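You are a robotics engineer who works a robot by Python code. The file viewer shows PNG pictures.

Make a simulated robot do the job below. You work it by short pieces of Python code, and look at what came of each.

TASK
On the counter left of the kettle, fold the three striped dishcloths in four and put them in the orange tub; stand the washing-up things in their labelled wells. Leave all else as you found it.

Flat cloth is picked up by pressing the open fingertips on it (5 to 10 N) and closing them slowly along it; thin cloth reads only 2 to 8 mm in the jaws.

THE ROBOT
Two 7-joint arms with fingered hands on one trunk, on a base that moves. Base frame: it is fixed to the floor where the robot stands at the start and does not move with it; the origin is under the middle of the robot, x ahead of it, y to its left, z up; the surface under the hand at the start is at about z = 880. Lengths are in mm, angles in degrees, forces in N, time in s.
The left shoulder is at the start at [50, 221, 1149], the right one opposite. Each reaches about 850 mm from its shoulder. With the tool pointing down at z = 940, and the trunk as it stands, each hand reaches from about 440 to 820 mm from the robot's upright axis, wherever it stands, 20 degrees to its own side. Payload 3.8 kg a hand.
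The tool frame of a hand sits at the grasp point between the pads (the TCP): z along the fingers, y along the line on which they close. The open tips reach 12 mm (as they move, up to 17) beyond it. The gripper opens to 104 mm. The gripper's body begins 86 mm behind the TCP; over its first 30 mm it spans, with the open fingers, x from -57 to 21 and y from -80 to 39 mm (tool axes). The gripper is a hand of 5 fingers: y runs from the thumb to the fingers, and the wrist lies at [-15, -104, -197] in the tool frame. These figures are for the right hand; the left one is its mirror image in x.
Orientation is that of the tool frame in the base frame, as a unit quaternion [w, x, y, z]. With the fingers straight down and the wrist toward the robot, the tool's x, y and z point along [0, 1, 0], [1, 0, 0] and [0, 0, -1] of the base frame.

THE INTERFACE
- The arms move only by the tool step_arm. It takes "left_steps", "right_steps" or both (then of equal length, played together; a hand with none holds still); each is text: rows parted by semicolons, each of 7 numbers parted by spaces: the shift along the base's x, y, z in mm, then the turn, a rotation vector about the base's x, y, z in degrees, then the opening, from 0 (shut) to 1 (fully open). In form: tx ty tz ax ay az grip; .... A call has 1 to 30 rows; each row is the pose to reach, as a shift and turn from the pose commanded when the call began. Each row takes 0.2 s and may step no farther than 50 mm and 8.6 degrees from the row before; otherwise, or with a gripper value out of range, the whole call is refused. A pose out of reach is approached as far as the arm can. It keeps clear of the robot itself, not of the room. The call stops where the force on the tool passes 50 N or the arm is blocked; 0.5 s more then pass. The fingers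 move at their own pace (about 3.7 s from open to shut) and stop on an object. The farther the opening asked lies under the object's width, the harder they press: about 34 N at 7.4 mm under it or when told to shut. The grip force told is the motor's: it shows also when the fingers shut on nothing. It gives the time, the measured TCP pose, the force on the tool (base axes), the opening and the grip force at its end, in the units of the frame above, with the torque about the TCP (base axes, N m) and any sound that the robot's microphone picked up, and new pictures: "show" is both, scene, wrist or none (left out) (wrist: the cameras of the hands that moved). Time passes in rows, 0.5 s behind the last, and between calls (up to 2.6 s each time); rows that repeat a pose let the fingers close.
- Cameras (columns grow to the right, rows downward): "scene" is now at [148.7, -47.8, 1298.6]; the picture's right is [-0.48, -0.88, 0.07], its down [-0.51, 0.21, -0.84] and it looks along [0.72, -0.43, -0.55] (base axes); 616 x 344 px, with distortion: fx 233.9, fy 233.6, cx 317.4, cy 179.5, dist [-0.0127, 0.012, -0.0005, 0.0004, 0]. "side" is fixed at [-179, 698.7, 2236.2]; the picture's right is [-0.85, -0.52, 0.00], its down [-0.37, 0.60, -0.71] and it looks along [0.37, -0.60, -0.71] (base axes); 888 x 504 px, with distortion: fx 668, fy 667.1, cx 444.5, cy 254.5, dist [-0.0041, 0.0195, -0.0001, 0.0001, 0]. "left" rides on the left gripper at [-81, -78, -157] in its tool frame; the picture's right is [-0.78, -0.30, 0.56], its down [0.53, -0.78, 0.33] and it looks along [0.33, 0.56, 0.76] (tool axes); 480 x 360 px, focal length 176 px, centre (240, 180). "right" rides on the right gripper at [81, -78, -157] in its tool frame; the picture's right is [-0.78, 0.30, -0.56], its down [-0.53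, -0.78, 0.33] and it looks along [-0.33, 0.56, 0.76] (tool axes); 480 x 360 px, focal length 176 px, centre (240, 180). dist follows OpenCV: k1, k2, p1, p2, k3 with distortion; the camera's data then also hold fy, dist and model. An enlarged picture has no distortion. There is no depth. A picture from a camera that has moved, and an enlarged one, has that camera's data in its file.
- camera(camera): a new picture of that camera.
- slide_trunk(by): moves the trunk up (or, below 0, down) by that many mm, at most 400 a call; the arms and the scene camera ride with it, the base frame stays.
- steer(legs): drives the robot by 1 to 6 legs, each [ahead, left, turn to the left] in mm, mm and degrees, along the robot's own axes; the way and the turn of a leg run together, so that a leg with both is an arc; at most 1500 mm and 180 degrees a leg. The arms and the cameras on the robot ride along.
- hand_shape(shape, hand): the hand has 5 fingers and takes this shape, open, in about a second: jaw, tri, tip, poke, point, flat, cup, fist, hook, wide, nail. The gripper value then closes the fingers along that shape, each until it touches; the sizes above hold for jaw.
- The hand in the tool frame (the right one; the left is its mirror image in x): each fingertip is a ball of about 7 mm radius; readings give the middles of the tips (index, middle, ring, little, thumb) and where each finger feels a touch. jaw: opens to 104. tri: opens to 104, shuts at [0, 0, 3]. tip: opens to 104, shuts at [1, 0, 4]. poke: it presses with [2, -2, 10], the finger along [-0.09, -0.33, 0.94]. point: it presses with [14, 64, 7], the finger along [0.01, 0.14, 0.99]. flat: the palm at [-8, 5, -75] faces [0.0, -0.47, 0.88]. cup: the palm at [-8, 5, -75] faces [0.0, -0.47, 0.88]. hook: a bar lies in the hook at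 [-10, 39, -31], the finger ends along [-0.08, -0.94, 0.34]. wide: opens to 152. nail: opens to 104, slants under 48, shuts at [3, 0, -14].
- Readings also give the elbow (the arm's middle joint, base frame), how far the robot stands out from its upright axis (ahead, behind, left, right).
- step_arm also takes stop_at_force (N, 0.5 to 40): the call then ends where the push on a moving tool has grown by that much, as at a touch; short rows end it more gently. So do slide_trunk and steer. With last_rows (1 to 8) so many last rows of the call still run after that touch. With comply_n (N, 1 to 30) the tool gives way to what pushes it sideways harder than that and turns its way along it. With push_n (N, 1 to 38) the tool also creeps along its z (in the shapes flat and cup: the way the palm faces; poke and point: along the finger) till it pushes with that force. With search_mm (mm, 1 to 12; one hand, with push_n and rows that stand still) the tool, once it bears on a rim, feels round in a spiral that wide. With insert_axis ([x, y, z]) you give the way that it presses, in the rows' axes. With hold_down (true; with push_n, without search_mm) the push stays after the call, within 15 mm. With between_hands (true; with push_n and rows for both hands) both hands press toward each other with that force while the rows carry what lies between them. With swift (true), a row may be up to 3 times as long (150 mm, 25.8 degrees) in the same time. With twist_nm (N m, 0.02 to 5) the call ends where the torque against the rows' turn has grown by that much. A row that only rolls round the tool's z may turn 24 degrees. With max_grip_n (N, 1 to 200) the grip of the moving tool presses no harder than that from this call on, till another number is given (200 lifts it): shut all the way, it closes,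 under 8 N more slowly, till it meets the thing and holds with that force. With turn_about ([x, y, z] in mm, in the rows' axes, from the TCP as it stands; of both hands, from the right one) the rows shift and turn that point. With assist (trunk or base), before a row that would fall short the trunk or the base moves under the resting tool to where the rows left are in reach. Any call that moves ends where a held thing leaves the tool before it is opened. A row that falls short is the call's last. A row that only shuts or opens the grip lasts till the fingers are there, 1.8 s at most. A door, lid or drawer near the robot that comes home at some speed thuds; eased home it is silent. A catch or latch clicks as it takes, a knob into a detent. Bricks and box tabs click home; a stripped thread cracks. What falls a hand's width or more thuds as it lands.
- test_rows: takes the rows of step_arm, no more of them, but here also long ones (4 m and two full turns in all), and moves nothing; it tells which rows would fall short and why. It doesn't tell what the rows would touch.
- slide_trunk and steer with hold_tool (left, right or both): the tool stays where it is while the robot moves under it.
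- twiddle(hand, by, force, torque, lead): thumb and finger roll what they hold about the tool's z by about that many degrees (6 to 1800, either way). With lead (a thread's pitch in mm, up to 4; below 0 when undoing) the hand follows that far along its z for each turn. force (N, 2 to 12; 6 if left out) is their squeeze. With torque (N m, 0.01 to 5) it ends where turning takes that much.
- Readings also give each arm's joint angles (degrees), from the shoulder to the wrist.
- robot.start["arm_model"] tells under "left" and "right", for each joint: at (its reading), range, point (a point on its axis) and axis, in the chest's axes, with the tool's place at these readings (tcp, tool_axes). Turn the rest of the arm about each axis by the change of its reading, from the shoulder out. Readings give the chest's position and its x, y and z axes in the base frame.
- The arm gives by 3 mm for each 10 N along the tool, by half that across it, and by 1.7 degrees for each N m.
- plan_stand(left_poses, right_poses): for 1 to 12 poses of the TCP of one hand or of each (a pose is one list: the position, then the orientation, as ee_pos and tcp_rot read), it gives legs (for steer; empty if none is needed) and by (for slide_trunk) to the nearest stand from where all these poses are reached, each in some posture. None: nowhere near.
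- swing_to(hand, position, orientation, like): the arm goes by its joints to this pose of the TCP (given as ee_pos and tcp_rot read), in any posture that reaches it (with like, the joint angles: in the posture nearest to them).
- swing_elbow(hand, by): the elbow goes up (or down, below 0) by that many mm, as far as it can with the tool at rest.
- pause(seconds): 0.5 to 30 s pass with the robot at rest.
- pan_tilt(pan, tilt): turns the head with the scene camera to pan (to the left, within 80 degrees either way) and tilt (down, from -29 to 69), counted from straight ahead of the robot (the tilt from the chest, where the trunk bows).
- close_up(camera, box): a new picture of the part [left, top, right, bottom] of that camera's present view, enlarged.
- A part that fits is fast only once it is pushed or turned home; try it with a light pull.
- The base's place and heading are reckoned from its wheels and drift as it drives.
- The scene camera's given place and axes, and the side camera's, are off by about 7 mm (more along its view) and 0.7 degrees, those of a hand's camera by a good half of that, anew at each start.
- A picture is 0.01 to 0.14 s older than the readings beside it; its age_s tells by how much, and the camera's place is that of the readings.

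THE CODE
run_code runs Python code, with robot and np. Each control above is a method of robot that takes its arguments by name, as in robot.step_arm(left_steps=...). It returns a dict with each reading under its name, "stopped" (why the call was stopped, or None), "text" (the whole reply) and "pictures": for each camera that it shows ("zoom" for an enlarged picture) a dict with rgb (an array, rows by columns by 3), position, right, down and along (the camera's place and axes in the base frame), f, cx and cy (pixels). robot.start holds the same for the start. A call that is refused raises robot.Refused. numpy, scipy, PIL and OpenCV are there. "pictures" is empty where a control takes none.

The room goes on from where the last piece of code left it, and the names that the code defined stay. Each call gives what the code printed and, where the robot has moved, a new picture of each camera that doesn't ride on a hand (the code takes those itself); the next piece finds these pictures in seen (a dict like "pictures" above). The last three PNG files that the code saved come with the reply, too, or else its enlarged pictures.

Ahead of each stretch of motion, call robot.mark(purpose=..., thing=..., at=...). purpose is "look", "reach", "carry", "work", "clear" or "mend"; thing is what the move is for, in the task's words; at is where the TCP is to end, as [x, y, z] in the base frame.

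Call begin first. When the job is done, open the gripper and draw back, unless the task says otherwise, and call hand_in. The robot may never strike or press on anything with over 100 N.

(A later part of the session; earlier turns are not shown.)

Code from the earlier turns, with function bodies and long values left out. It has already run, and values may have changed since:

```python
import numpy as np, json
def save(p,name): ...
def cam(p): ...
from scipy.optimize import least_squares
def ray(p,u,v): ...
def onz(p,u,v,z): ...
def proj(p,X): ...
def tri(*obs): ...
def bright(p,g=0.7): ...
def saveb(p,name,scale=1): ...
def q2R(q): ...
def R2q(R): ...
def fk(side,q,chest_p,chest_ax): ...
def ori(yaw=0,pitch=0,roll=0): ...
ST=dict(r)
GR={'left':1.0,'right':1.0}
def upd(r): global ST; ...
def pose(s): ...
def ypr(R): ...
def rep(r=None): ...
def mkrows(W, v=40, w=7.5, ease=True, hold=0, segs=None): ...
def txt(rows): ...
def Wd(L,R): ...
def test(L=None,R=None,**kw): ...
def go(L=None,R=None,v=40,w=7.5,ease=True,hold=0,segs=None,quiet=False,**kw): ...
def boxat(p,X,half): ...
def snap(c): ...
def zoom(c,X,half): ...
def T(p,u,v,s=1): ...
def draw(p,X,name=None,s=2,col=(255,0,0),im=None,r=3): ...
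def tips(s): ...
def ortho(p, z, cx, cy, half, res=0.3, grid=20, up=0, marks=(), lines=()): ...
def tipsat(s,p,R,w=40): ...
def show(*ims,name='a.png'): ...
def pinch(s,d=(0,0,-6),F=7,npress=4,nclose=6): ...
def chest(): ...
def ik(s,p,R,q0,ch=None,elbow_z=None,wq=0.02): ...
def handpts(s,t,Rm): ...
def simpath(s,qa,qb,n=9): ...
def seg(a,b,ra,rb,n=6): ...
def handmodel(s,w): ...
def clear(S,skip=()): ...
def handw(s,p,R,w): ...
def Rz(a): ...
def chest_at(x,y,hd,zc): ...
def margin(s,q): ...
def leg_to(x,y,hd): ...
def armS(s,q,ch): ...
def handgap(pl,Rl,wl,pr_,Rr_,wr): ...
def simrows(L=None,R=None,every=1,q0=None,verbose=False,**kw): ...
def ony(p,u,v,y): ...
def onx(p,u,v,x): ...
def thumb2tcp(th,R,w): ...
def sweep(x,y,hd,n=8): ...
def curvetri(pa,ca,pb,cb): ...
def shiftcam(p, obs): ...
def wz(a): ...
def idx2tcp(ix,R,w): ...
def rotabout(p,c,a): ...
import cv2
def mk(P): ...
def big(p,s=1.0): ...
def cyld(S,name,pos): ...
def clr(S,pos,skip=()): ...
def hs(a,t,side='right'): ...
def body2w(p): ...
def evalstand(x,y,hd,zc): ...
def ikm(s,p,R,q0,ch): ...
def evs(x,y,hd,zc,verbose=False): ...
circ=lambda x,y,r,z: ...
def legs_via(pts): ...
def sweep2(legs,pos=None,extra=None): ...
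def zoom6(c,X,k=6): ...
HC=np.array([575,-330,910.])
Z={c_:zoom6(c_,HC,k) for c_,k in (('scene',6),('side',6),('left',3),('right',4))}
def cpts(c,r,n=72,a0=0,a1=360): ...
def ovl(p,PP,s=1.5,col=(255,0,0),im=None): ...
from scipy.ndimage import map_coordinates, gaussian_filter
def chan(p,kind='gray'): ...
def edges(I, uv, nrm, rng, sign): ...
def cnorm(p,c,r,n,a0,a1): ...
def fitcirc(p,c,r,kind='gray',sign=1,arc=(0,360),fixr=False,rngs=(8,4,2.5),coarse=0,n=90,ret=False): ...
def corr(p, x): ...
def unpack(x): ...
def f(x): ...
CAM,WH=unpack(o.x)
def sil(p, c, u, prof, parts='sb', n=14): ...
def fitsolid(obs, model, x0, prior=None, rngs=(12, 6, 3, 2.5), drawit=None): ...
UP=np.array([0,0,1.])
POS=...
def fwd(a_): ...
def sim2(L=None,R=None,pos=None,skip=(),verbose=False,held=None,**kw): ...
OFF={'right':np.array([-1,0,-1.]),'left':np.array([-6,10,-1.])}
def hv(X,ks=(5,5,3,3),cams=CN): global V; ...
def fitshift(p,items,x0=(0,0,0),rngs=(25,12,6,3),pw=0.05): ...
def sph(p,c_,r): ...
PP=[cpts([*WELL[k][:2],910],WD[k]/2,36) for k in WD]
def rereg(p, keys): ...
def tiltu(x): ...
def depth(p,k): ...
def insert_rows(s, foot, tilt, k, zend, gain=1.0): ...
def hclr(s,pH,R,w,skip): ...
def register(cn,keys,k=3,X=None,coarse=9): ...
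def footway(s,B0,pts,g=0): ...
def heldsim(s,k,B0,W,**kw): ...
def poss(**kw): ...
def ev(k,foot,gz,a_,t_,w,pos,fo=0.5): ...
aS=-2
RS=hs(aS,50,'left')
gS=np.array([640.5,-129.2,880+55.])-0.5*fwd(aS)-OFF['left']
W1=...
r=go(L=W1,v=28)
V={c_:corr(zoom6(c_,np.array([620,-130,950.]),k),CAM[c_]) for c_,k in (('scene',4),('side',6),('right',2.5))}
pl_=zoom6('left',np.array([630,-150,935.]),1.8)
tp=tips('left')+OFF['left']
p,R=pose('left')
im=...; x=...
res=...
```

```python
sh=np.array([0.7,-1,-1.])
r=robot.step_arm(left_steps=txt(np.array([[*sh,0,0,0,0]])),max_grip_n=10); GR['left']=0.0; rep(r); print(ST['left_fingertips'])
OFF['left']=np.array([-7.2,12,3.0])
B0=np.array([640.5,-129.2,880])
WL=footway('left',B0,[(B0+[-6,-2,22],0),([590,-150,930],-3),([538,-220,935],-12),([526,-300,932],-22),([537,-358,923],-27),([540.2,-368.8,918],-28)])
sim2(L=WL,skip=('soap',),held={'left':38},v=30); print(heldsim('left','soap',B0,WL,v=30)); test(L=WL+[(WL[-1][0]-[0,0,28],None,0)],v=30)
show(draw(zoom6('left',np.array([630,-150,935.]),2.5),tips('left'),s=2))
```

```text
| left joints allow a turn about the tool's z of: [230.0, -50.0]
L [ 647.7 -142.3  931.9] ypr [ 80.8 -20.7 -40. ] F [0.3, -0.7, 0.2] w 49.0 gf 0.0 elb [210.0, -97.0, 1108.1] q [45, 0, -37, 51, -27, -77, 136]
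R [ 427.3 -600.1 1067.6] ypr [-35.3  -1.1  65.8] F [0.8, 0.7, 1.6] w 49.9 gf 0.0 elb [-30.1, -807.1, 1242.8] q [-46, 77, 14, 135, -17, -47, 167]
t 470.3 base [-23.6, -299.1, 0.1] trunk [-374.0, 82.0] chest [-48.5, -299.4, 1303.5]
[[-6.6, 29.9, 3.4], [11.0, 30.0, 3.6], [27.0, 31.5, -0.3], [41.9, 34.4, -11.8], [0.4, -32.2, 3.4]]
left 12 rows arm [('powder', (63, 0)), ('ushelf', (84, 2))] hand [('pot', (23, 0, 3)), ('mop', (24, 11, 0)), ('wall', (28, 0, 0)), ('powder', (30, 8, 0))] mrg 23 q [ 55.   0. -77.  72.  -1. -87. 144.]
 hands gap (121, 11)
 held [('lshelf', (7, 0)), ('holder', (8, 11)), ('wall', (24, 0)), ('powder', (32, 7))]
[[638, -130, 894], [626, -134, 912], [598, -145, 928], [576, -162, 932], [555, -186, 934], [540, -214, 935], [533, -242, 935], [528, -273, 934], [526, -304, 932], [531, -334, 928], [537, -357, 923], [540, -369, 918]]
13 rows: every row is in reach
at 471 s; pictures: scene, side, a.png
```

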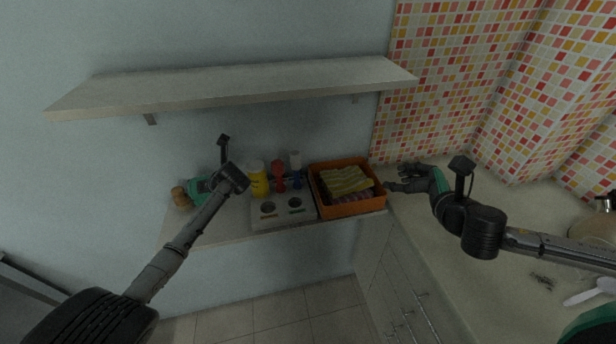

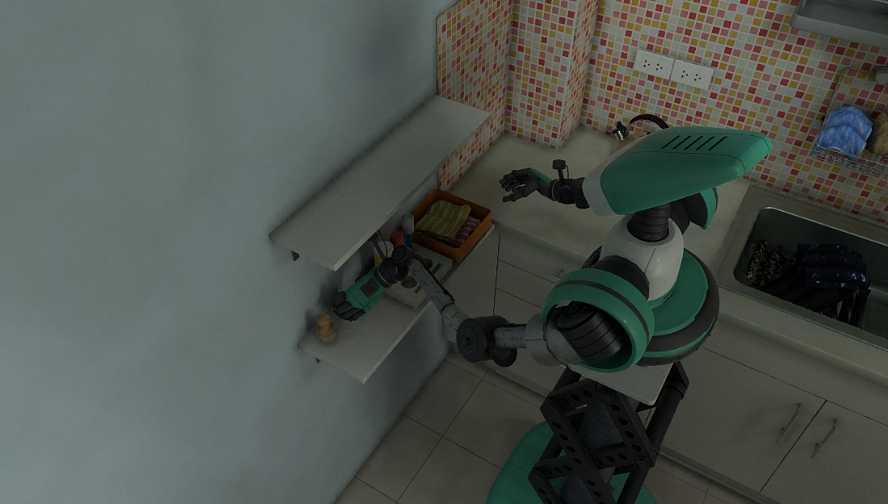

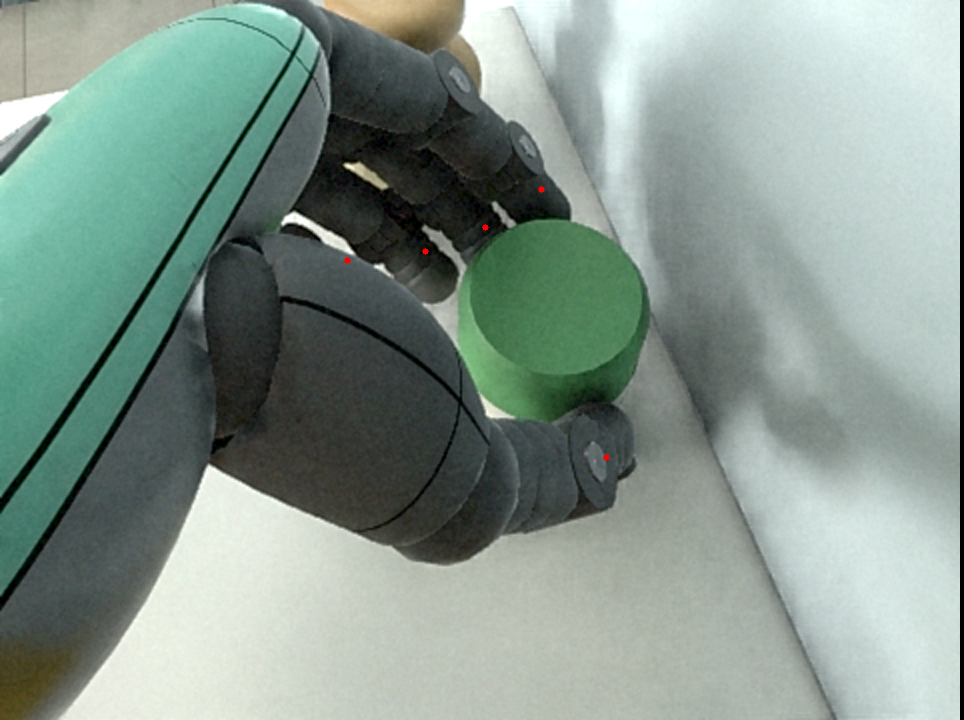

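```python
r=robot.camera(camera='left'); print([k for k in r if k!='pictures'])
if 'left_gripper_force' not in r: r=robot.pause(seconds=0.5)
rep(r); print(ST['left_fingertips'])
assert ST['left_gripper_force']>8 and 32<ST['left_gripper_width']<42
WL=footway('left',B0,[(B0+[-6,-2,22],0),([590,-150,930],-3),([538,-220,935],-12),([526,-300,932],-22),([537,-358,924],-27),([540.2,-368.8,919],-28)])
robot.mark(purpose='carry',thing='soap',at=(WL[-1][0]-[0,0,28]).round().tolist())
r=go(L=WL,v=30)
V={c_:corr(zoom6(c_,np.array([550,-350,930.]),k),CAM[c_]) for c_,k in (('scene',6),('side',6),('right',3.5))}
pl_=zoom6('left',np.array([550,-380,920.]),2.2)
show(ovl(V['scene'],PP),ovl(V['side'],PP,1)); show(ovl(V['right'],PP),ovl(pl_,[]),name='b.png')
```

```text
['stopped', 'text', 'taken']
  | left_mean force: [0.28, -0.6, 0.29]
  | left_touch: [[-5.0, 19.6, 3.3], [10.2, 19.3, 5.1], -, -, [-1.5, -20.7, 3.5]]
  | right_mean force: [0.88, 0.68, 1.51]
L [ 647.8 -142.3  931.6] ypr [ 80.7 -20.6 -40. ] F [0.3, -0.8, 0.2] w 34.6 gf 10.3 elb [210.0, -97.0, 1108.1] q [45, 0, -37, 51, -27, -77, 136]
R [ 427.3 -600.1 1067.6] ypr [-35.3  -1.1  65.8] F [0.9, 0.7, 1.4] w 49.9 gf 0.1 elb [-30.1, -807.1, 1242.8] q [-46, 77, 14, 135, -17, -47, 167]
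t 471.2 base [-23.6, -299.1, 0.1] trunk [-374.0, 82.0] chest [-48.5, -299.3, 1303.5]
[[-5.8, 23.3, 3.8], [11.0, 23.5, 4.5], [26.8, 19.5, 0.1], [43.3, 20.7, -11.7], [0.0, -26.1, 2.2]]
  | left_touch: [[-5.2, 19.2, 2.7], [10.9, 19.0, 4.7], -, -, [-0.8, -20.7, 3.3]]
  | left joints allow a turn about the tool's z of: [360.0, -50.0]
L [ 547.1 -381.4  970.8] ypr [ 53.1 -20.6 -40.2] F [0.5, -0.4, -0.7] w 33.6 gf 9.9 elb [194.1, -125.9, 1096.0] q [43, -4, -62, 72, -17, -86, 132]
R [ 427.4 -600.2 1067.5] ypr [-35.3  -1.1  65.8] F [0.9, 0.7, 1.2] w 49.9 gf 0.0 elb [-30.1, -807.1, 1242.8] q [-46, 77, 15, 135, -17, -47, 166]
t 474.1 base [-23.6, -299.1, 0.1] trunk [-374.0, 82.0] chest [-48.4, -299.4, 1303.2]
at 474 s; pictures: scene, side, a.png, b.png
```

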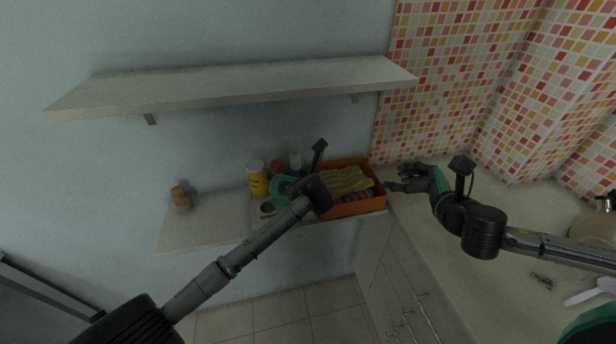

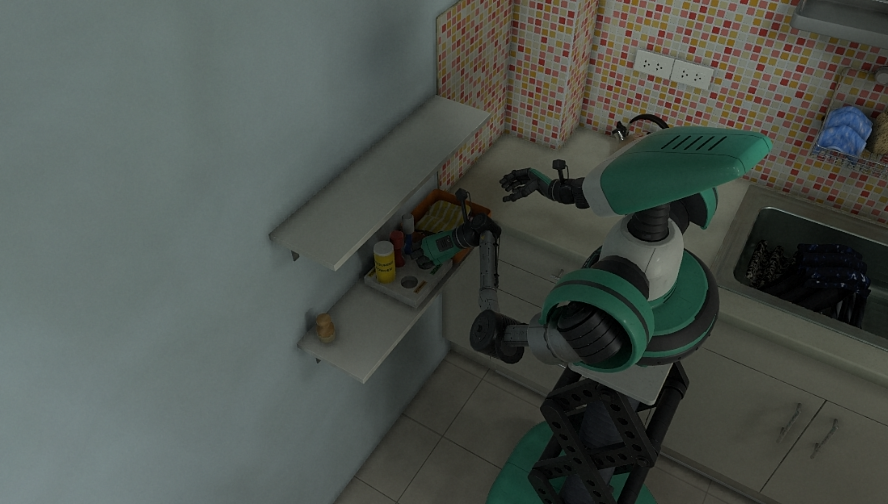

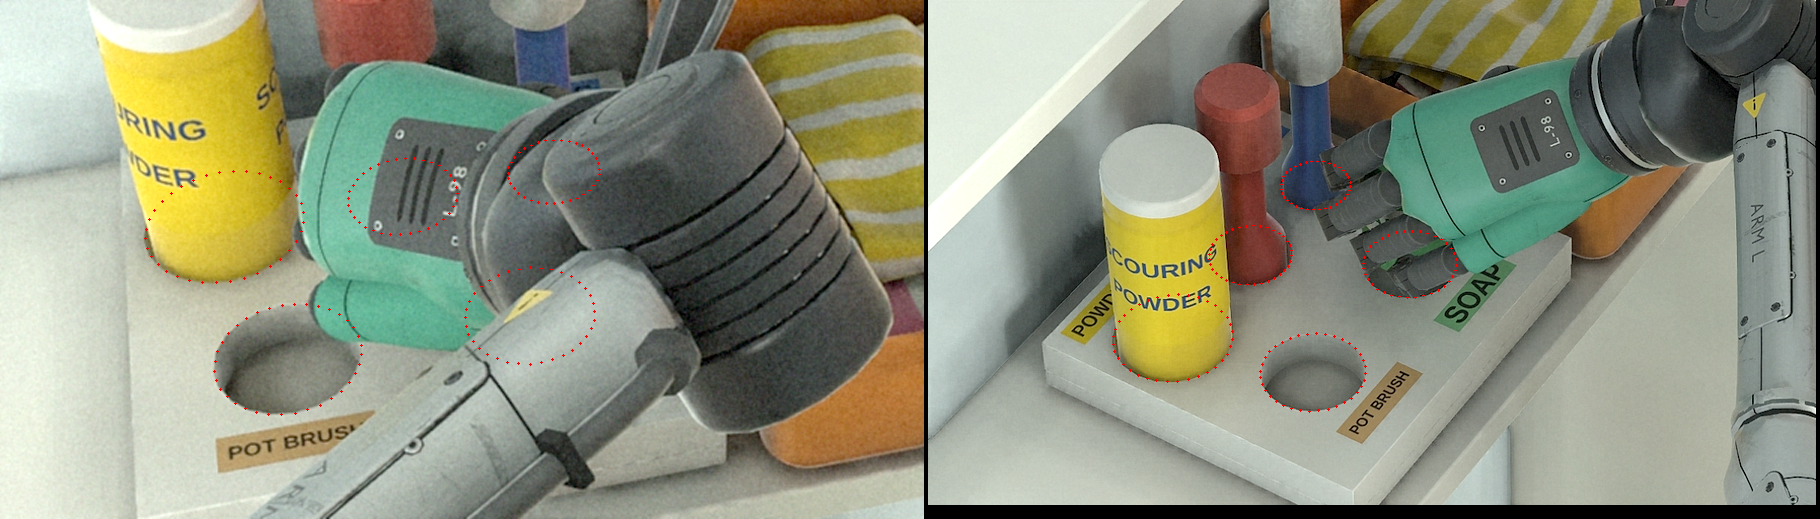

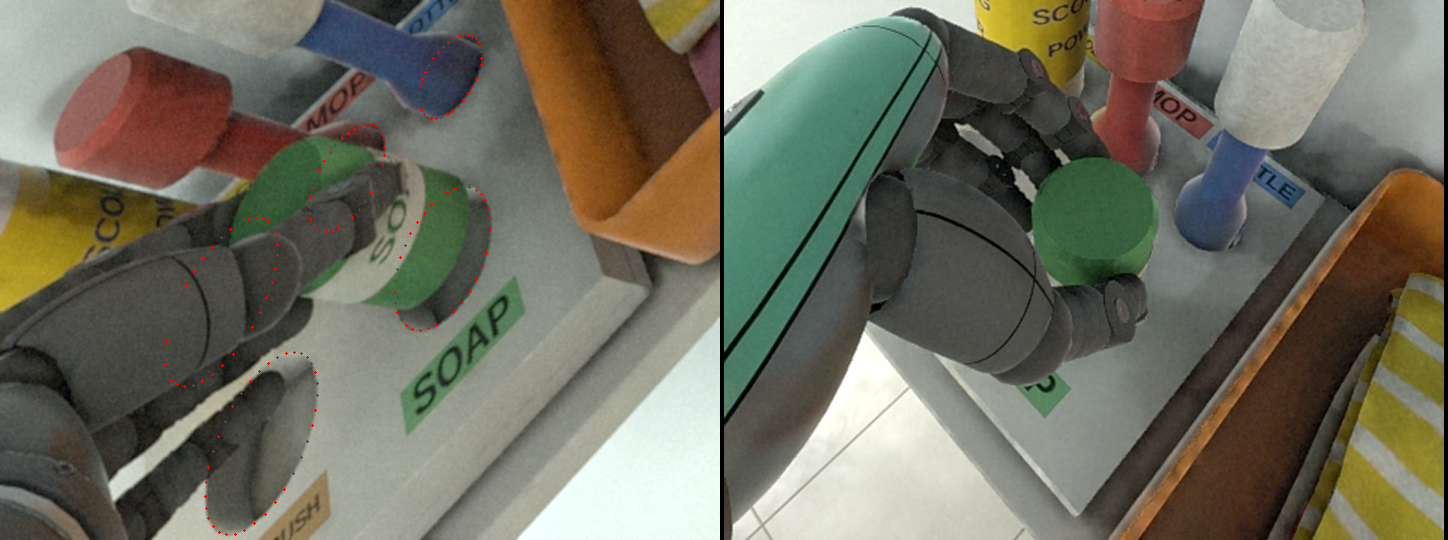

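```python
def lpts(p,A,B,n=30):
    X=np.array(A,float)+np.outer(np.linspace(0,1,n),np.array(B,float)-A); uv=proj(p,X); t=uv[-1]-uv[0]; t/=np.linalg.norm(t); return uv,np.tile([t[1],-t[0]],(n,1))
def fitline(p,A,B,d_,rngs=(10,5,3)):
    I=gaussian_filter(chan(p),1.0); A=np.array(A,float);B=np.array(B,float); x=np.zeros(2)
    for rg in rngs:
        uv,nr=lpts(p,A+x[0]*d_,B+x[1]*d_); E,g=edges(I,uv,nr,rg,0); w=np.clip(g/max(np.percentile(g,60),1e-4),0,1)
        x=least_squares(lambda x:w*((lpts(p,A+x[0]*d_,B+x[1]*d_)[0]-E)*nr).sum(1),x,loss='cauchy',f_scale=0.6).x
    return (A+x[0]*d_).round(1),(B+x[1]*d_).round(1)
Z0={'scene':corr(Z['scene'],CAM['scene']),'side':corr(Z['side'],CAM['side'])}
print(onz(Z0['scene'],790/1.5,412/1.5,910).round(1),onz(Z0['side'],1643-928,202,910).round(1),onz(Z0['scene'],684/1.5,74/1.5,910).round(1),onz(Z0['side'],1340-928,70,910).round(1))
EX=np.array([1.,0,0]);EY=np.array([0,1.,0])
for k,p in Z0.items():
    print(k,fitline(p,[495,-418,910],[640,-418,910],EY),fitline(p,[487,-410,910],[487,-300,910],EX,rngs=(6,4,3)),fitline(p,[653,-410,910],[653,-300,910],EX))
V['right']=rereg(V['right'],['pot'])
zf=882.3+39.2
for dz in(-1.5,0,1.5):
    x,res,ims=fitsolid([(V['right'],'green',-1,0,'sb'),(V['right'],'green',-1,1,'t')],lambda x:(np.r_[x[:2],zf+dz],tiltu(x[2:4]),[(0,19.9,14,20.2),(0,19.9,61.3,18.7)]),[540,-369,0,0],prior=lambda x:x[2:4]*0.5,rngs=(10,6,4,3)); print(dz,x.round(1),res)
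show(ims[0])
```

```text
[ 486.1 -422.8  910. ] [ 485.7 -422.3  910. ] [ 654.6 -423.2  910. ] [ 655.7 -422.1  910. ]
scene (array([ 495. , -422.9,  910. ]), array([ 640. , -423.1,  910. ])) (array([ 485.8, -410. ,  910. ]), array([ 484.8, -300. ,  910. ])) (array([ 654.9, -410. ,  910. ]), array([ 655., -300.,  910.]))
side (array([ 495. , -422.8,  910. ]), array([ 640. , -422.9,  910. ])) (array([ 486.2, -410. ,  910. ]), array([ 485., -300.,  910.])) (array([ 655., -410.,  910.]), array([ 654.9, -300. ,  910. ]))
rereg [[-0.0, -0.1]]
-1.5 [ 542.1 -371.6    1.8    3.2] 0.28318867630044897
0 [ 541.4 -372.2    0.3    1.9] 0.21334113662781662
1.5 [ 540.6 -372.8   -1.1    0.5] 0.2783951607253434
at 474 s; pictures: a.png
```

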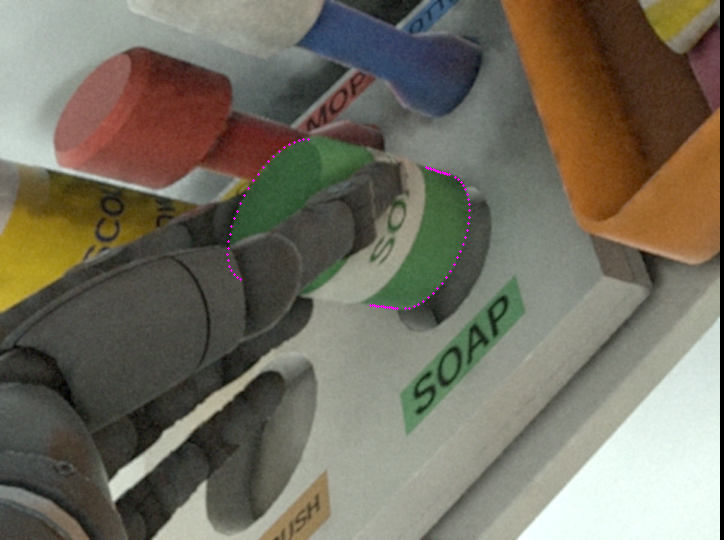

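```python
def regleft(p,lines,arcs,x0,rngs=(10,6,4,3)):
    I=gaussian_filter(chan(p),1.0); x=np.r_[x0,0,0,0.]
    def geo(q):
        G=[lpts(q,A,B) for A,B in lines]
        for k,a0,a1 in arcs: G.append(cnorm(q,np.array([*WH[k][:2],910]),WH[k][2],24,a0,a1))
        return G
    for rg in rngs:
        EE=[]
        for uv,nr in geo(corr(p,x)):
            E,g=edges(I,uv,nr,rg,0); EE.append((E,nr,np.clip(g/max(np.percentile(g,60),1e-3),0,1)))
        f=lambda x:np.concatenate([w*((uv-E)*nr).sum(1) for (uv,_),(E,nr,w) in zip(geo(corr(p,x)),EE)]+[(x[:3]-x0)/3,x[3:]/0.4])
        o=least_squares(f,x,loss='cauchy',f_scale=max(0.6,rg/5)); x=o.x
    q=corr(p,x); im=ovl(q,[],2)
    for uv,_ in geo(q):
        for uu,vv in uv: cv2.circle(im,(int(round(uu*2-.5)),int(round(vv*2-.5))),1,(255,0,0),-1)
    print(x.round(2),np.median(np.abs(o.fun))); return q,im
ql,im=regleft(pl_,[([490,-422.9,910],[648,-422.9,910]),([486,-420,910],[485.7,-360,910]),([655,-420,910],[655,-400,910])],[('bottle',140,280),('mop',200,270)],OFF['left'])
DR={id(ql):cv2.resize(im,None,fx=0.75,fy=0.75)}
x,res,ims=fitsolid([(V['right'],'green',-1,0,'sb'),(V['right'],'green',-1,1,'t'),(ql,'green',-1,1,'t')],lambda x:(x[:3],tiltu(x[3:5]),[(0,19.9,14,20.2),(0,19.9,61.3,x[5])]),[541,-372,zf,0,1,18.7],prior=lambda x:np.r_[x[3:5]*0.2,(x[5]-18.7)*2],rngs=(8,6,4,3)); print(x.round(1),res); XB=x
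show(im,ims[1])
```

```text
[-4.1 12.2 -3.5 -1.1 -0.1  0.7] 0.156567857604956
[ 541.2 -372.4  922.2   -0.8    1.    18.8] 0.27300000086526177
at 474 s; pictures: a.png
```

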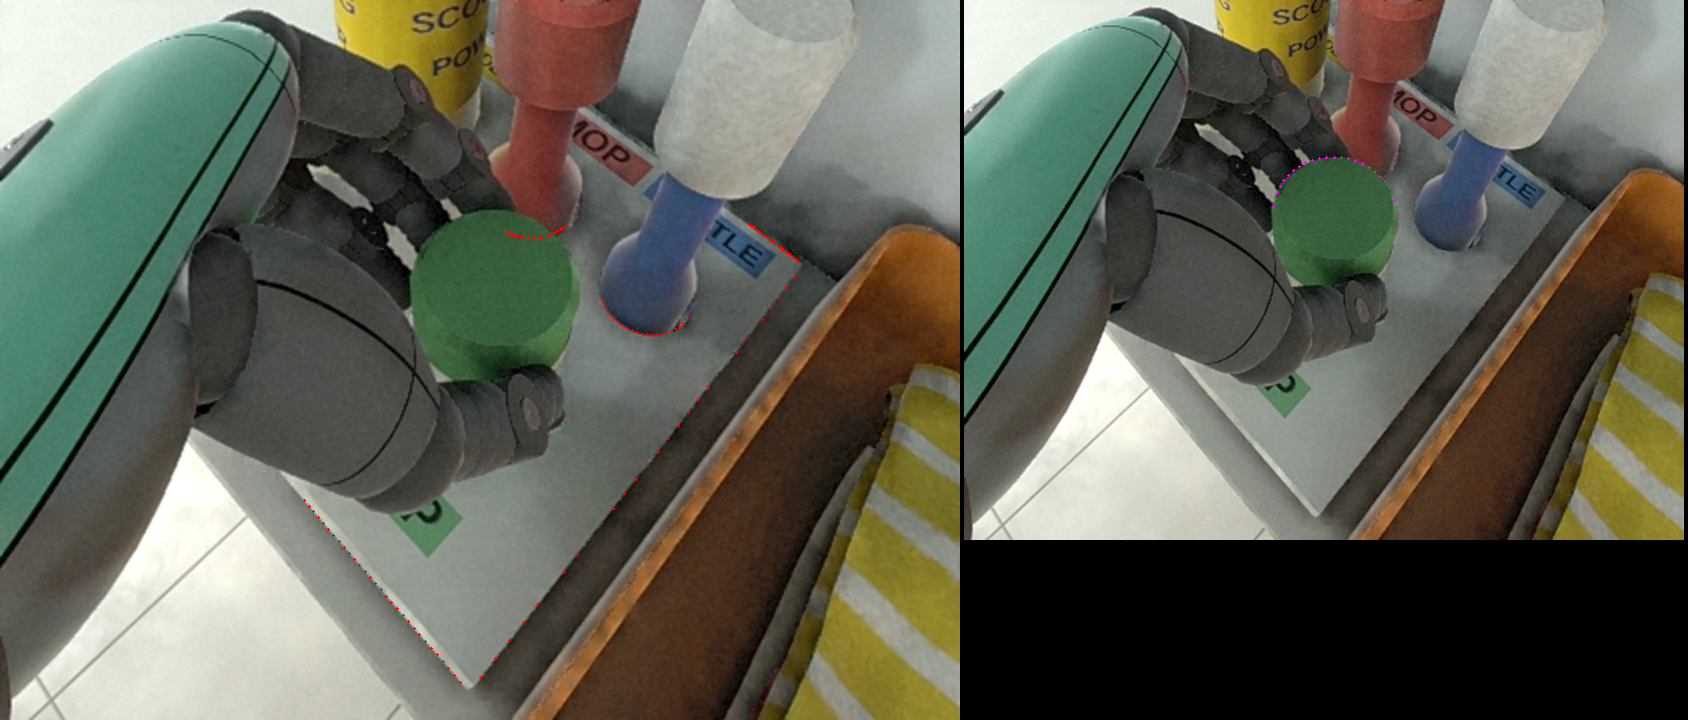

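```python
z0=pose('left')[0][2]
rows=insert_rows('left',XB[:3],XB[3:5],'soap',890.5,gain=0); print(rows.round(1)[[0,1,-1]])
r=robot.step_arm(left_steps=txt(rows),stop_at_force=3); rep(r); print('down',z0-pose('left')[0][2])
V={c_:corr(zoom6(c_,np.array([550,-350,930.]),k),CAM[c_]) for c_,k in (('side',6),('right',3.5))}
show(ovl(V['side'],[],1),ovl(V['right'],[]))
```

```text
[[ -0.8   2.8  -2.5   0.    0.   -0.    0. ]
 [ -1.    3.5  -7.1   0.    0.   -0.    0. ]
 [ -1.    3.5 -31.7   0.    0.   -0.    0. ]]
STOPPED: stopped in row 8 (left hand): the force on the tool changed by as much as was asked; the commanded pose now lies on the row's line, as far along as the tool got
  | left_touch: [[-4.8, 18.8, 2.9], [10.6, 18.4, 5.0], -, -, [0.9, -21.4, 2.8]]
  | left joints allow a turn about the tool's z of: [130.0, -70.0]
  | stopped in row 8 (left hand): the force on the tool changed by as much as was asked; the commanded pose now lies on the row's line, as far along as the tool got
L [ 545.5 -378.5  943.2] ypr [ 53.  -20.6 -40. ] F [0.5, -0.7, 1.2] w 31.4 gf 10.2 elb [211.1, -113.0, 1111.1] q [48, -2, -72, 69, -9, -84, 141]
R [ 427.3 -600.  1067.6] ypr [-35.3  -1.1  65.8] F [0.7, 0.4, 1.3] w 49.9 gf 0.0 elb [-30.1, -807.1, 1242.8] q [-46, 77, 14, 135, -17, -47, 167]
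t 476.3 base [-23.5, -299.1, 0.1] trunk [-374.0, 83.0] chest [-48.6, -299.3, 1303.4]
down 27.59999999999991
at 476 s; pictures: scene, side, a.png
```

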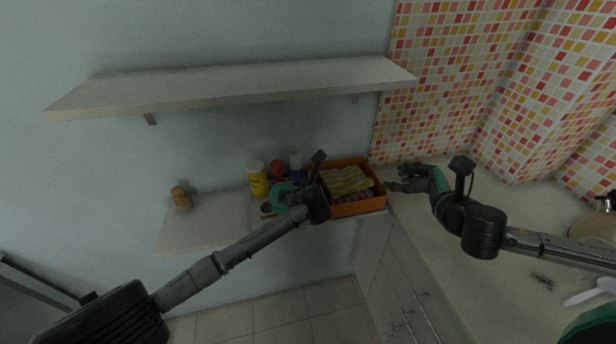

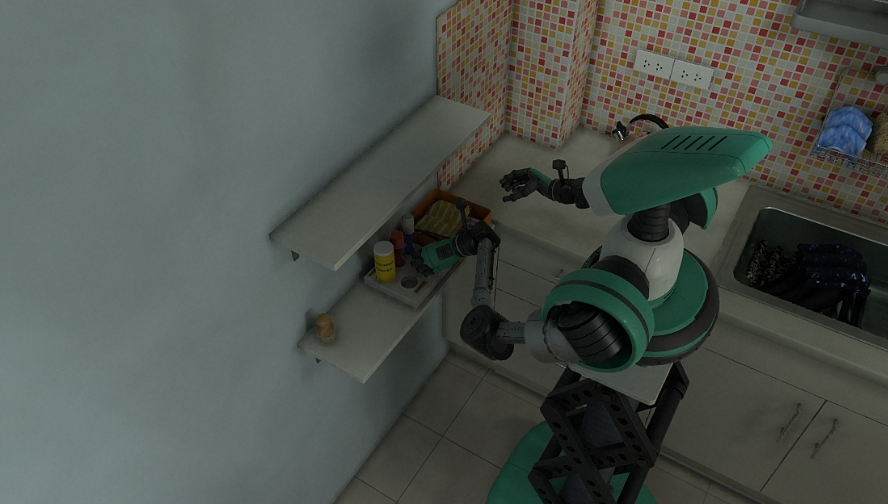

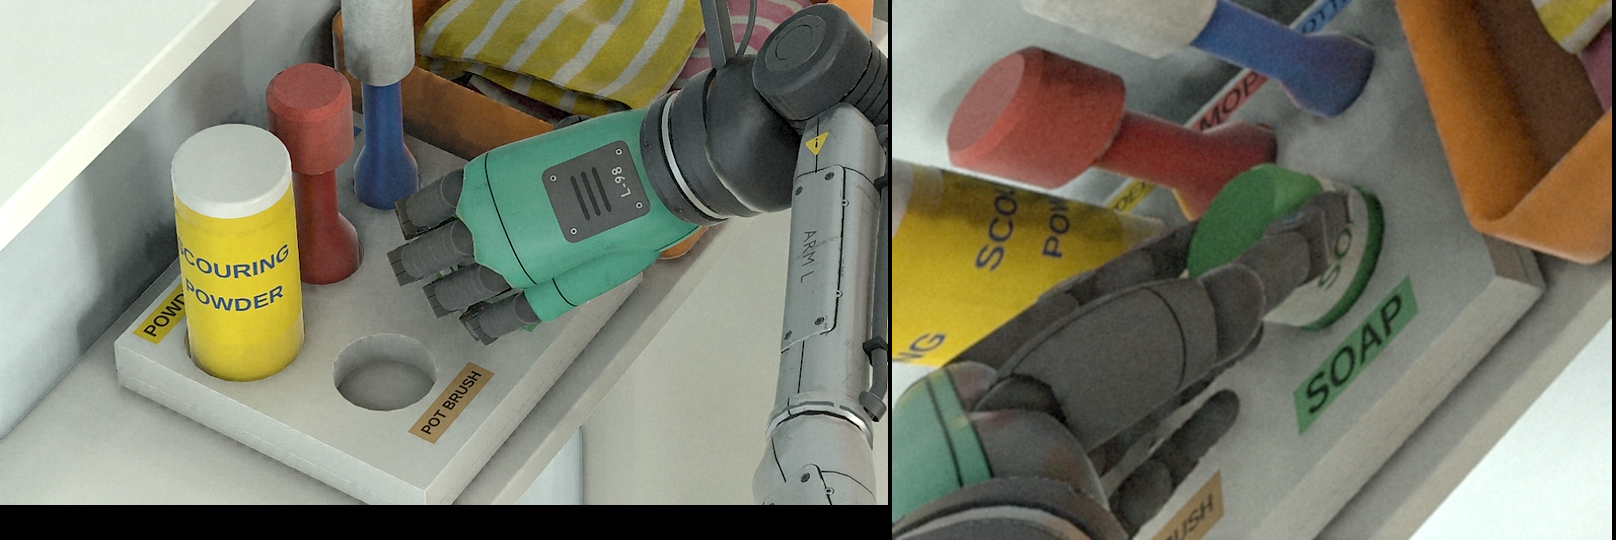

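```python
POS['soap']=[540.2,-368.8,891]
OFF['left']=np.array([-7.2,11.7,2.5])
aQ=-22; RQ=hs(aQ,50,'left'); gQ=np.array([628.4,-42.3,880+70.5])-0.5*fwd(aQ)-OFF['left']
p,R=pose('left')
W1=[(p-16*fwd(-30)+[0,0,30],R,0.55),(p+[-32,60,62],hs(-28,50,'left'),0.54),(np.array([535,-190,1012.]),hs(-25,50,'left'),0.54),(gQ+[-32,-12,50],RQ,0.54),(gQ+[-11,3,19],RQ,0.54),(gQ,RQ,0.54)]
GR['left']=0.54
sim2(L=W1,skip=(),v=34); test(L=W1,v=34); print((mkrows({'left':W1},v=34)['left'][:,:3]+p+OFF['left']).round().tolist())
```

```text
left 14 rows arm [('ushelf', (80, 10)), ('brk1', (96, 13))] hand [('soap', (8, 0, 0)), ('pot', (10, 13, 0)), ('holder', (18, 0, 18)), ('ushelf', (21, 9, 65))] mrg 21 q [ 29.  14. -21.  77. -17. -62. 105.]
 hands gap (125, 0)
14 rows: every row is in reach
[[531.0, -364.0, 961.0], [521.0, -354.0, 982.0], [509.0, -326.0, 1002.0], [507.0, -293.0, 1009.0], [510.0, -259.0, 1012.0], [517.0, -224.0, 1014.0], [525.0, -189.0, 1014.0], [535.0, -156.0, 1014.0], [550.0, -122.0, 1012.0], [569.0, -89.0, 1009.0], [588.0, -63.0, 1003.0], [606.0, -45.0, 989.0], [620.0, -39.0, 964.0], [628.0, -42.0, 950.0]]
at 476 s; pictures: scene, side
```

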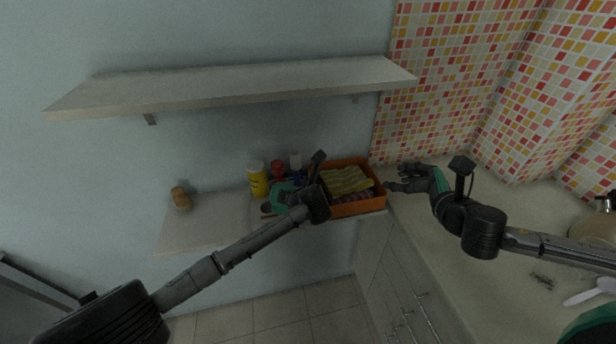

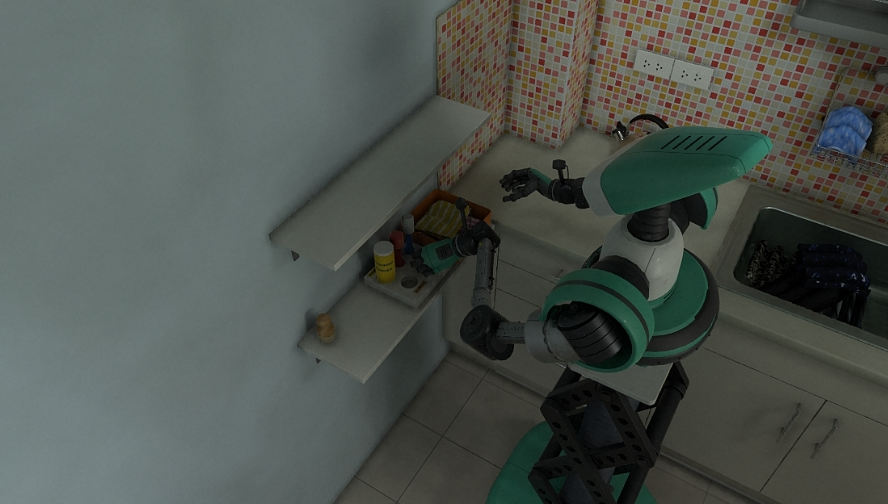

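```python
W1=[(p-16*fwd(-30)+[0,0,30],R,0.55),(p+[-32,60,54],hs(-28,50,'left'),0.54),(np.array([533,-190,997.]),hs(-25,50,'left'),0.54),(gQ+[-42,-10,42],RQ,0.54),(gQ+[-13,3,18],RQ,0.54),(gQ,RQ,0.54)]
sim2(L=W1,skip=(),v=34); assert test(L=W1,v=34)
robot.mark(purpose='clear',thing='soap',at=p.round().tolist())
r=robot.step_arm(left_steps='0 0 0 0 0 0 0.55'); rep(r)
assert ST['left_gripper_width']>52
robot.mark(purpose='reach',thing='pot brush',at=gQ.round().tolist())
r=go(L=W1,v=34)
V={c_:corr(zoom6(c_,np.array([620,-50,950.]),k),CAM[c_]) for c_,k in (('scene',5),('side',6))}
pl_=zoom6('left',np.array([630,-60,935.]),2.2)
tp=tips('left')+OFF['left']
show(draw(V['scene'],tp,s=1.5),draw(V['side'],tp,s=1)); show(draw(pl_,tips('left'),s=2),ovl(zoom6('right',HC+[0,0,30],3),[],2),name='b.png')
```

```text
left 14 rows arm [('ushelf', (90, 11)), ('brk1', (96, 13))] hand [('soap', (8, 0, 0)), ('pot', (9, 13, 0)), ('holder', (18, 0, 18)), ('mop', (28, 0, 0))] mrg 21 q [ 30.  16. -24.  77. -14. -63. 107.]
 hands gap (125, 0)
14 rows: every row is in reach
  | left_mean force: [0.52, -0.51, 0.47]
  | right_mean force: [0.85, 0.71, 1.1]
  | left joints allow a turn about the tool's z of: [130.0, -70.0]
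L [ 546.2 -377.4  942.5] ypr [ 53.  -20.6 -40. ] F [0.5, -0.4, -0.1] w 57.3 gf 0.1 elb [210.0, -113.1, 1111.0] q [48, -1, -72, 69, -9, -84, 141]
R [ 427.3 -600.  1067.6] ypr [-35.3  -1.1  65.8] F [0.9, 0.7, 1.1] w 49.9 gf 0.1 elb [-30.1, -807.1, 1242.8] q [-46, 77, 14, 135, -17, -47, 167]
t 478.0 base [-23.6, -299.1, 0.1] trunk [-374.0, 83.0] chest [-48.6, -299.3, 1303.5]
  | left joints allow a turn about the tool's z of: [80.0, -100.0]
L [634.5 -54.2 947.8] ypr [ 61.2 -20.9 -39.6] F [0.4, -0.7, 0.1] w 57.3 gf 0.1 elb [184.0, 64.0, 1132.9] q [46, 34, -57, 77, 4, -65, 130]
R [ 427.2 -600.  1067.6] ypr [-35.3  -1.1  65.8] F [0.5, 0.7, 1.3] w 49.9 gf 0.1 elb [-30.1, -807.1, 1242.8] q [-46, 77, 14, 135, -17, -47, 167]
t 481.2 base [-23.6, -299.1, 0.1] trunk [-374.0, 83.0] chest [-48.7, -299.3, 1303.6]
at 481 s; pictures: scene, side, a.png, b.png
```

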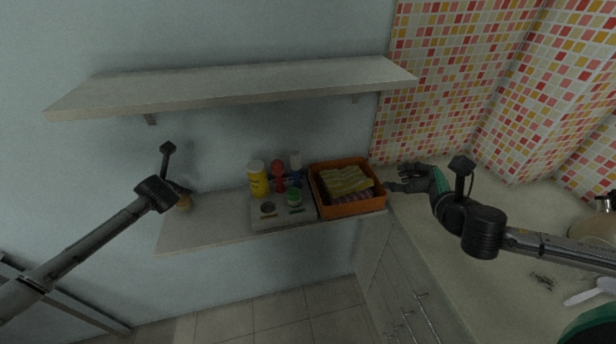

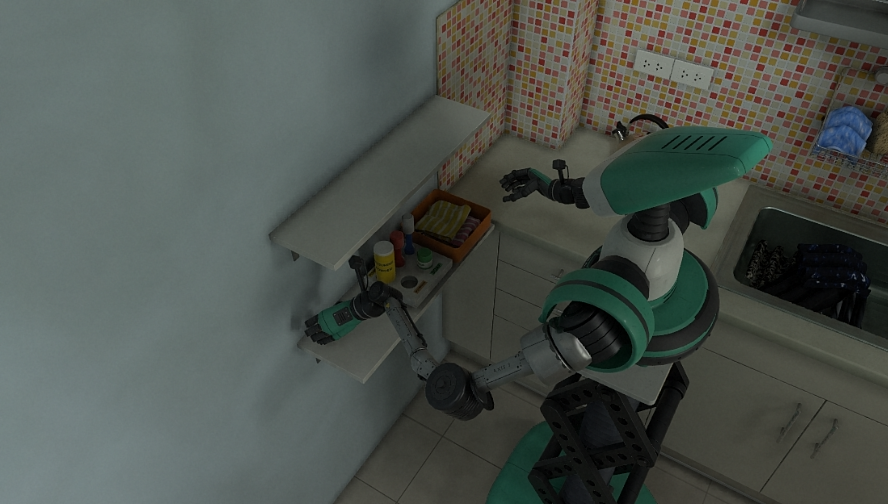

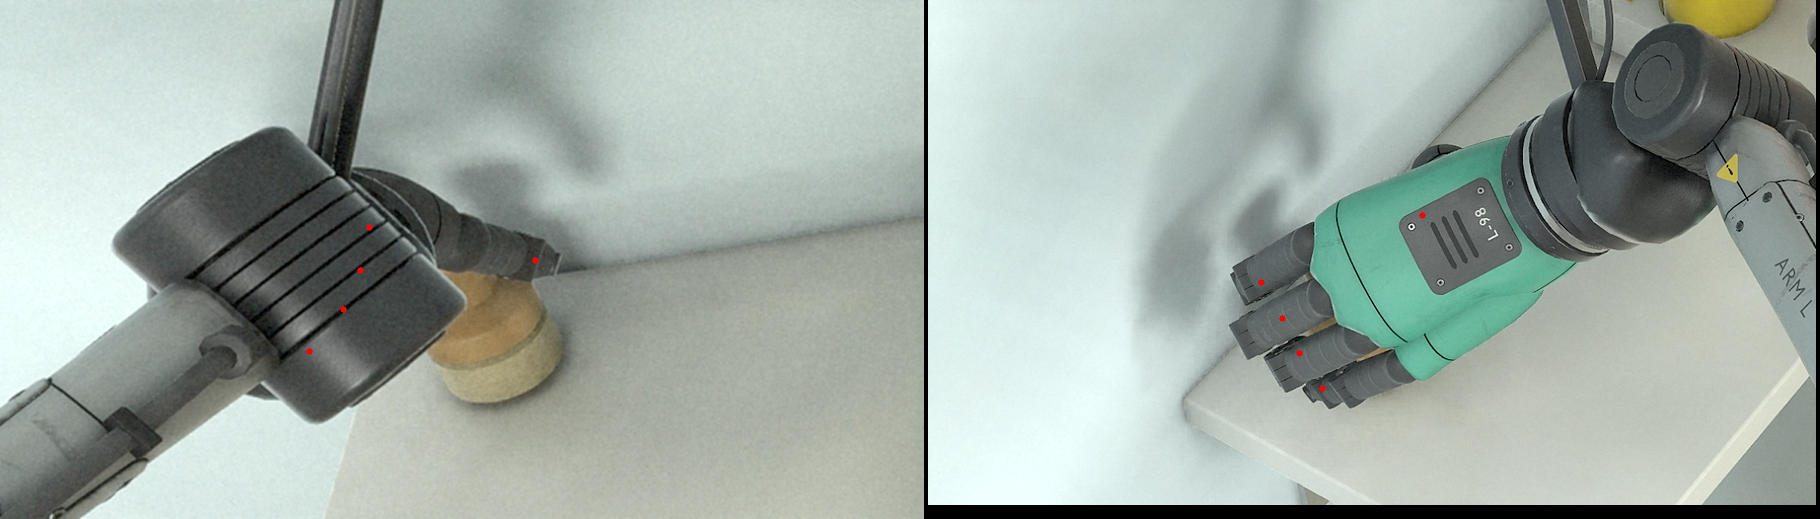

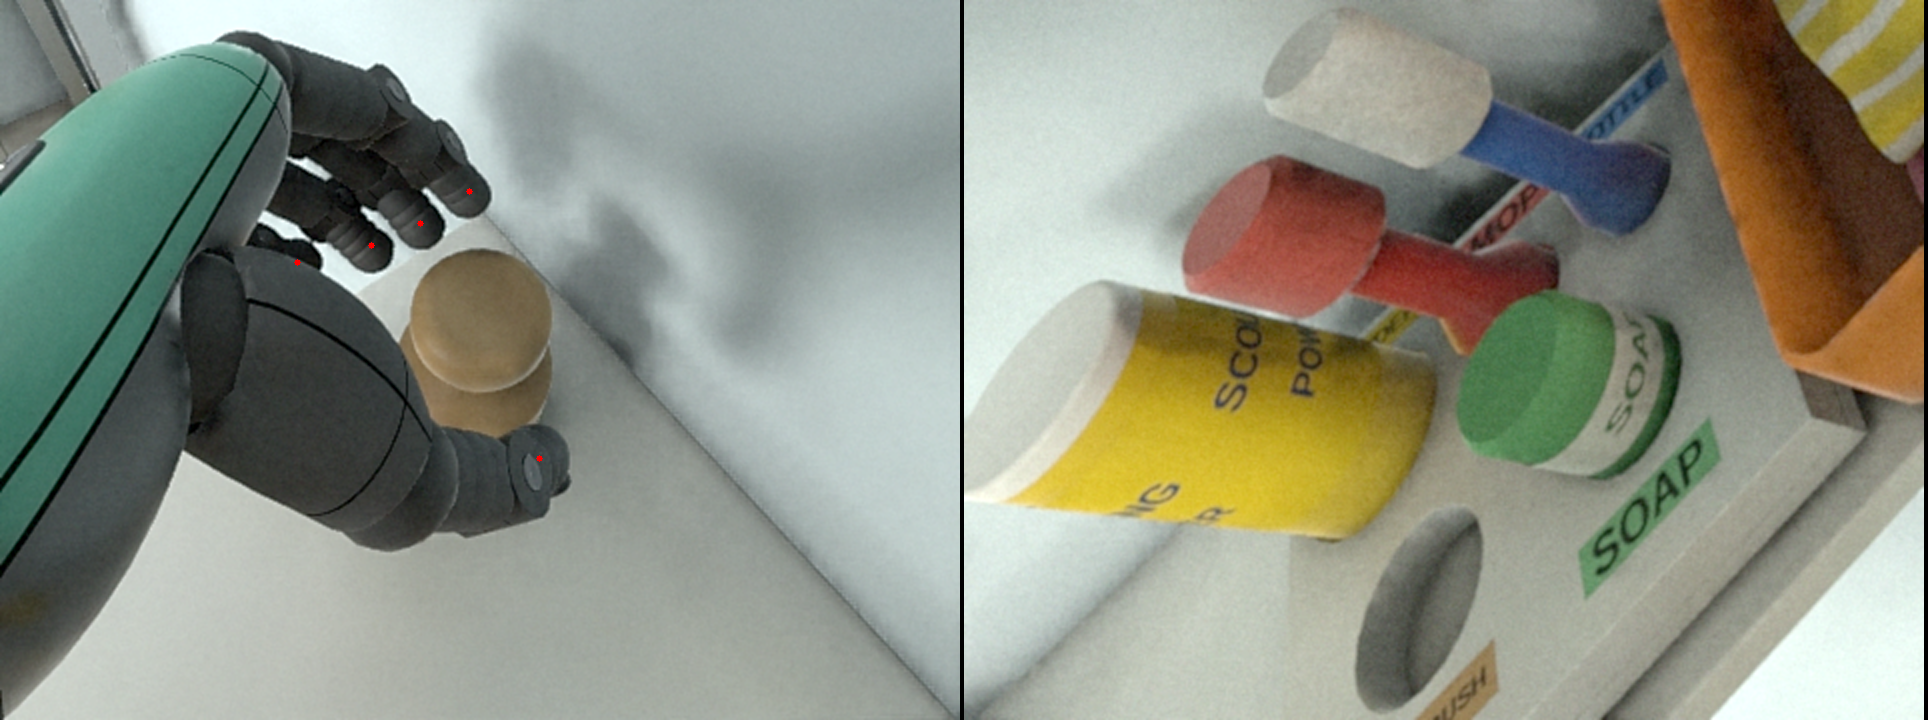

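```python
p,R=pose('left')
for dz in(0,2,4):
    X=onz(pl_,481.5/2,320/2,947.3-dz); print(dz,X.round(1),'off',(np.array([628.4,-42.3])-X[:2]).round(1),'fwd,left,up',Rz(-aQ).apply(X-p).round(1))
print('tips fwd,left,up',Rz(-aQ).apply(tips('left')-p).round(1).tolist())
print('knob r',70/2/pl_['f']*np.dot(X-pl_['position'],pl_['along']))
```

```text
0 [633.2 -55.5 947.3] off [-4.8 13.2] fwd,left,up [-0.7 -1.7 -0.5]
2 [633.9 -54.9 945.3] off [-5.5 12.6] fwd,left,up [-0.3 -0.9 -2.5]
4 [634.6 -54.2 943.3] off [-6.2 11.9] fwd,left,up [ 0.1  0.  -4.5]
tips fwd,left,up [[7.4, 35.7, 0.2], [-6.5, 35.1, -10.0], [-20.6, 36.2, -17.5], [-41.5, 36.9, -18.8], [2.0, -36.4, -2.4]]
knob r 17.607317049317963
at 481 s; pictures: none, as the robot has not moved
```

```python
r=robot.step_arm(left_steps='0 0 0 0 0 0 0',max_grip_n=10); GR['left']=0.0; rep(r); print(ST['left_fingertips'])
OFF['left']=np.array([-6,12,3.0])
V={c_:corr(zoom6(c_,np.array([620,-50,930.]),k),CAM[c_]) for c_,k in (('scene',6),)}
x,res,ims=fitsolid([(V['scene'],'tan',-1,0,'rb')],lambda x:(np.r_[x[:2],883.2],UP,[(0,22.2,20,21.6)]),[628.4,-42.3],rngs=(10,5,3)); print(x.round(1),res); B0=np.r_[x,880]
show(ims[0],draw(zoom6('left',np.array([630,-60,935.]),2.5),tips('left'),s=2))
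WL=footway('left',B0,[(B0+[-5,-4,18],0),([585,-100,926],1),([540,-190,932],4),([532,-255,928],8),([540.1,-288.9,918],9)])
sim2(L=WL,skip=('pot',),held={'left':34},v=30); print(heldsim('left','pot',B0,WL,v=30)); test(L=WL+[(WL[-1][0]-[0,0,28],None,0)],v=30)
```

```text
| left_mean force: [0.48, -0.55, -0.04]
  | left_touch: [[-6.1, 16.1, 3.0], [8.1, 16.3, 2.5], -, -, [0.6, -17.8, 2.3]]
  | right_mean force: [0.77, 0.94, 1.28]
  | left joints allow a turn about the tool's z of: [80.0, -100.0]
L [634.9 -54.2 947.8] ypr [ 61.2 -20.9 -39.6] F [0.4, -0.5, -0.1] w 28.8 gf 10.0 elb [185.0, 63.9, 1133.2] q [46, 34, -57, 77, 4, -65, 130]
R [ 427.3 -599.9 1067.6] ypr [-35.3  -1.1  65.8] F [0.8, 1.2, 1.4] w 49.9 gf 0.1 elb [-30.1, -807.1, 1242.8] q [-46, 77, 14, 135, -17, -47, 167]
t 483.2 base [-23.6, -299.1, 0.1] trunk [-374.0, 83.0] chest [-48.6, -299.2, 1303.5]
[[-6.8, 20.4, 4.1], [11.0, 20.4, 3.3], [27.1, 16.5, 0.1], [42.8, 17.9, -12.4], [-0.7, -22.2, 2.8]]
[628.7 -41.3] 0.26411417425497125
left 11 rows arm [('ushelf', (84, 2)), ('brk1', (96, 0))] hand [('powder', (20, 10, 0)), ('ushelf', (29, 4, 65)), ('wall', (33, 0, 0)), ('soap', (39, 10, 36))] mrg 16 q [ 43.  -1. -58.  76. -18. -99. 139.]
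 hands gap (154, 10)
 held [('lshelf', (7, 0)), ('holder', (8, 10)), ('powder', (20, 10)), ('wall', (34, 0))]
[[625, -44, 894], [615, -55, 909], [597, -81, 921], [580, -107, 927], [564, -134, 930], [549, -162, 931], [540, -191, 932], [535, -222, 931], [532, -253, 928], [536, -276, 923], [540, -289, 918]]
12 rows: every row is in reach
at 483 s; pictures: scene, side, a.png
```

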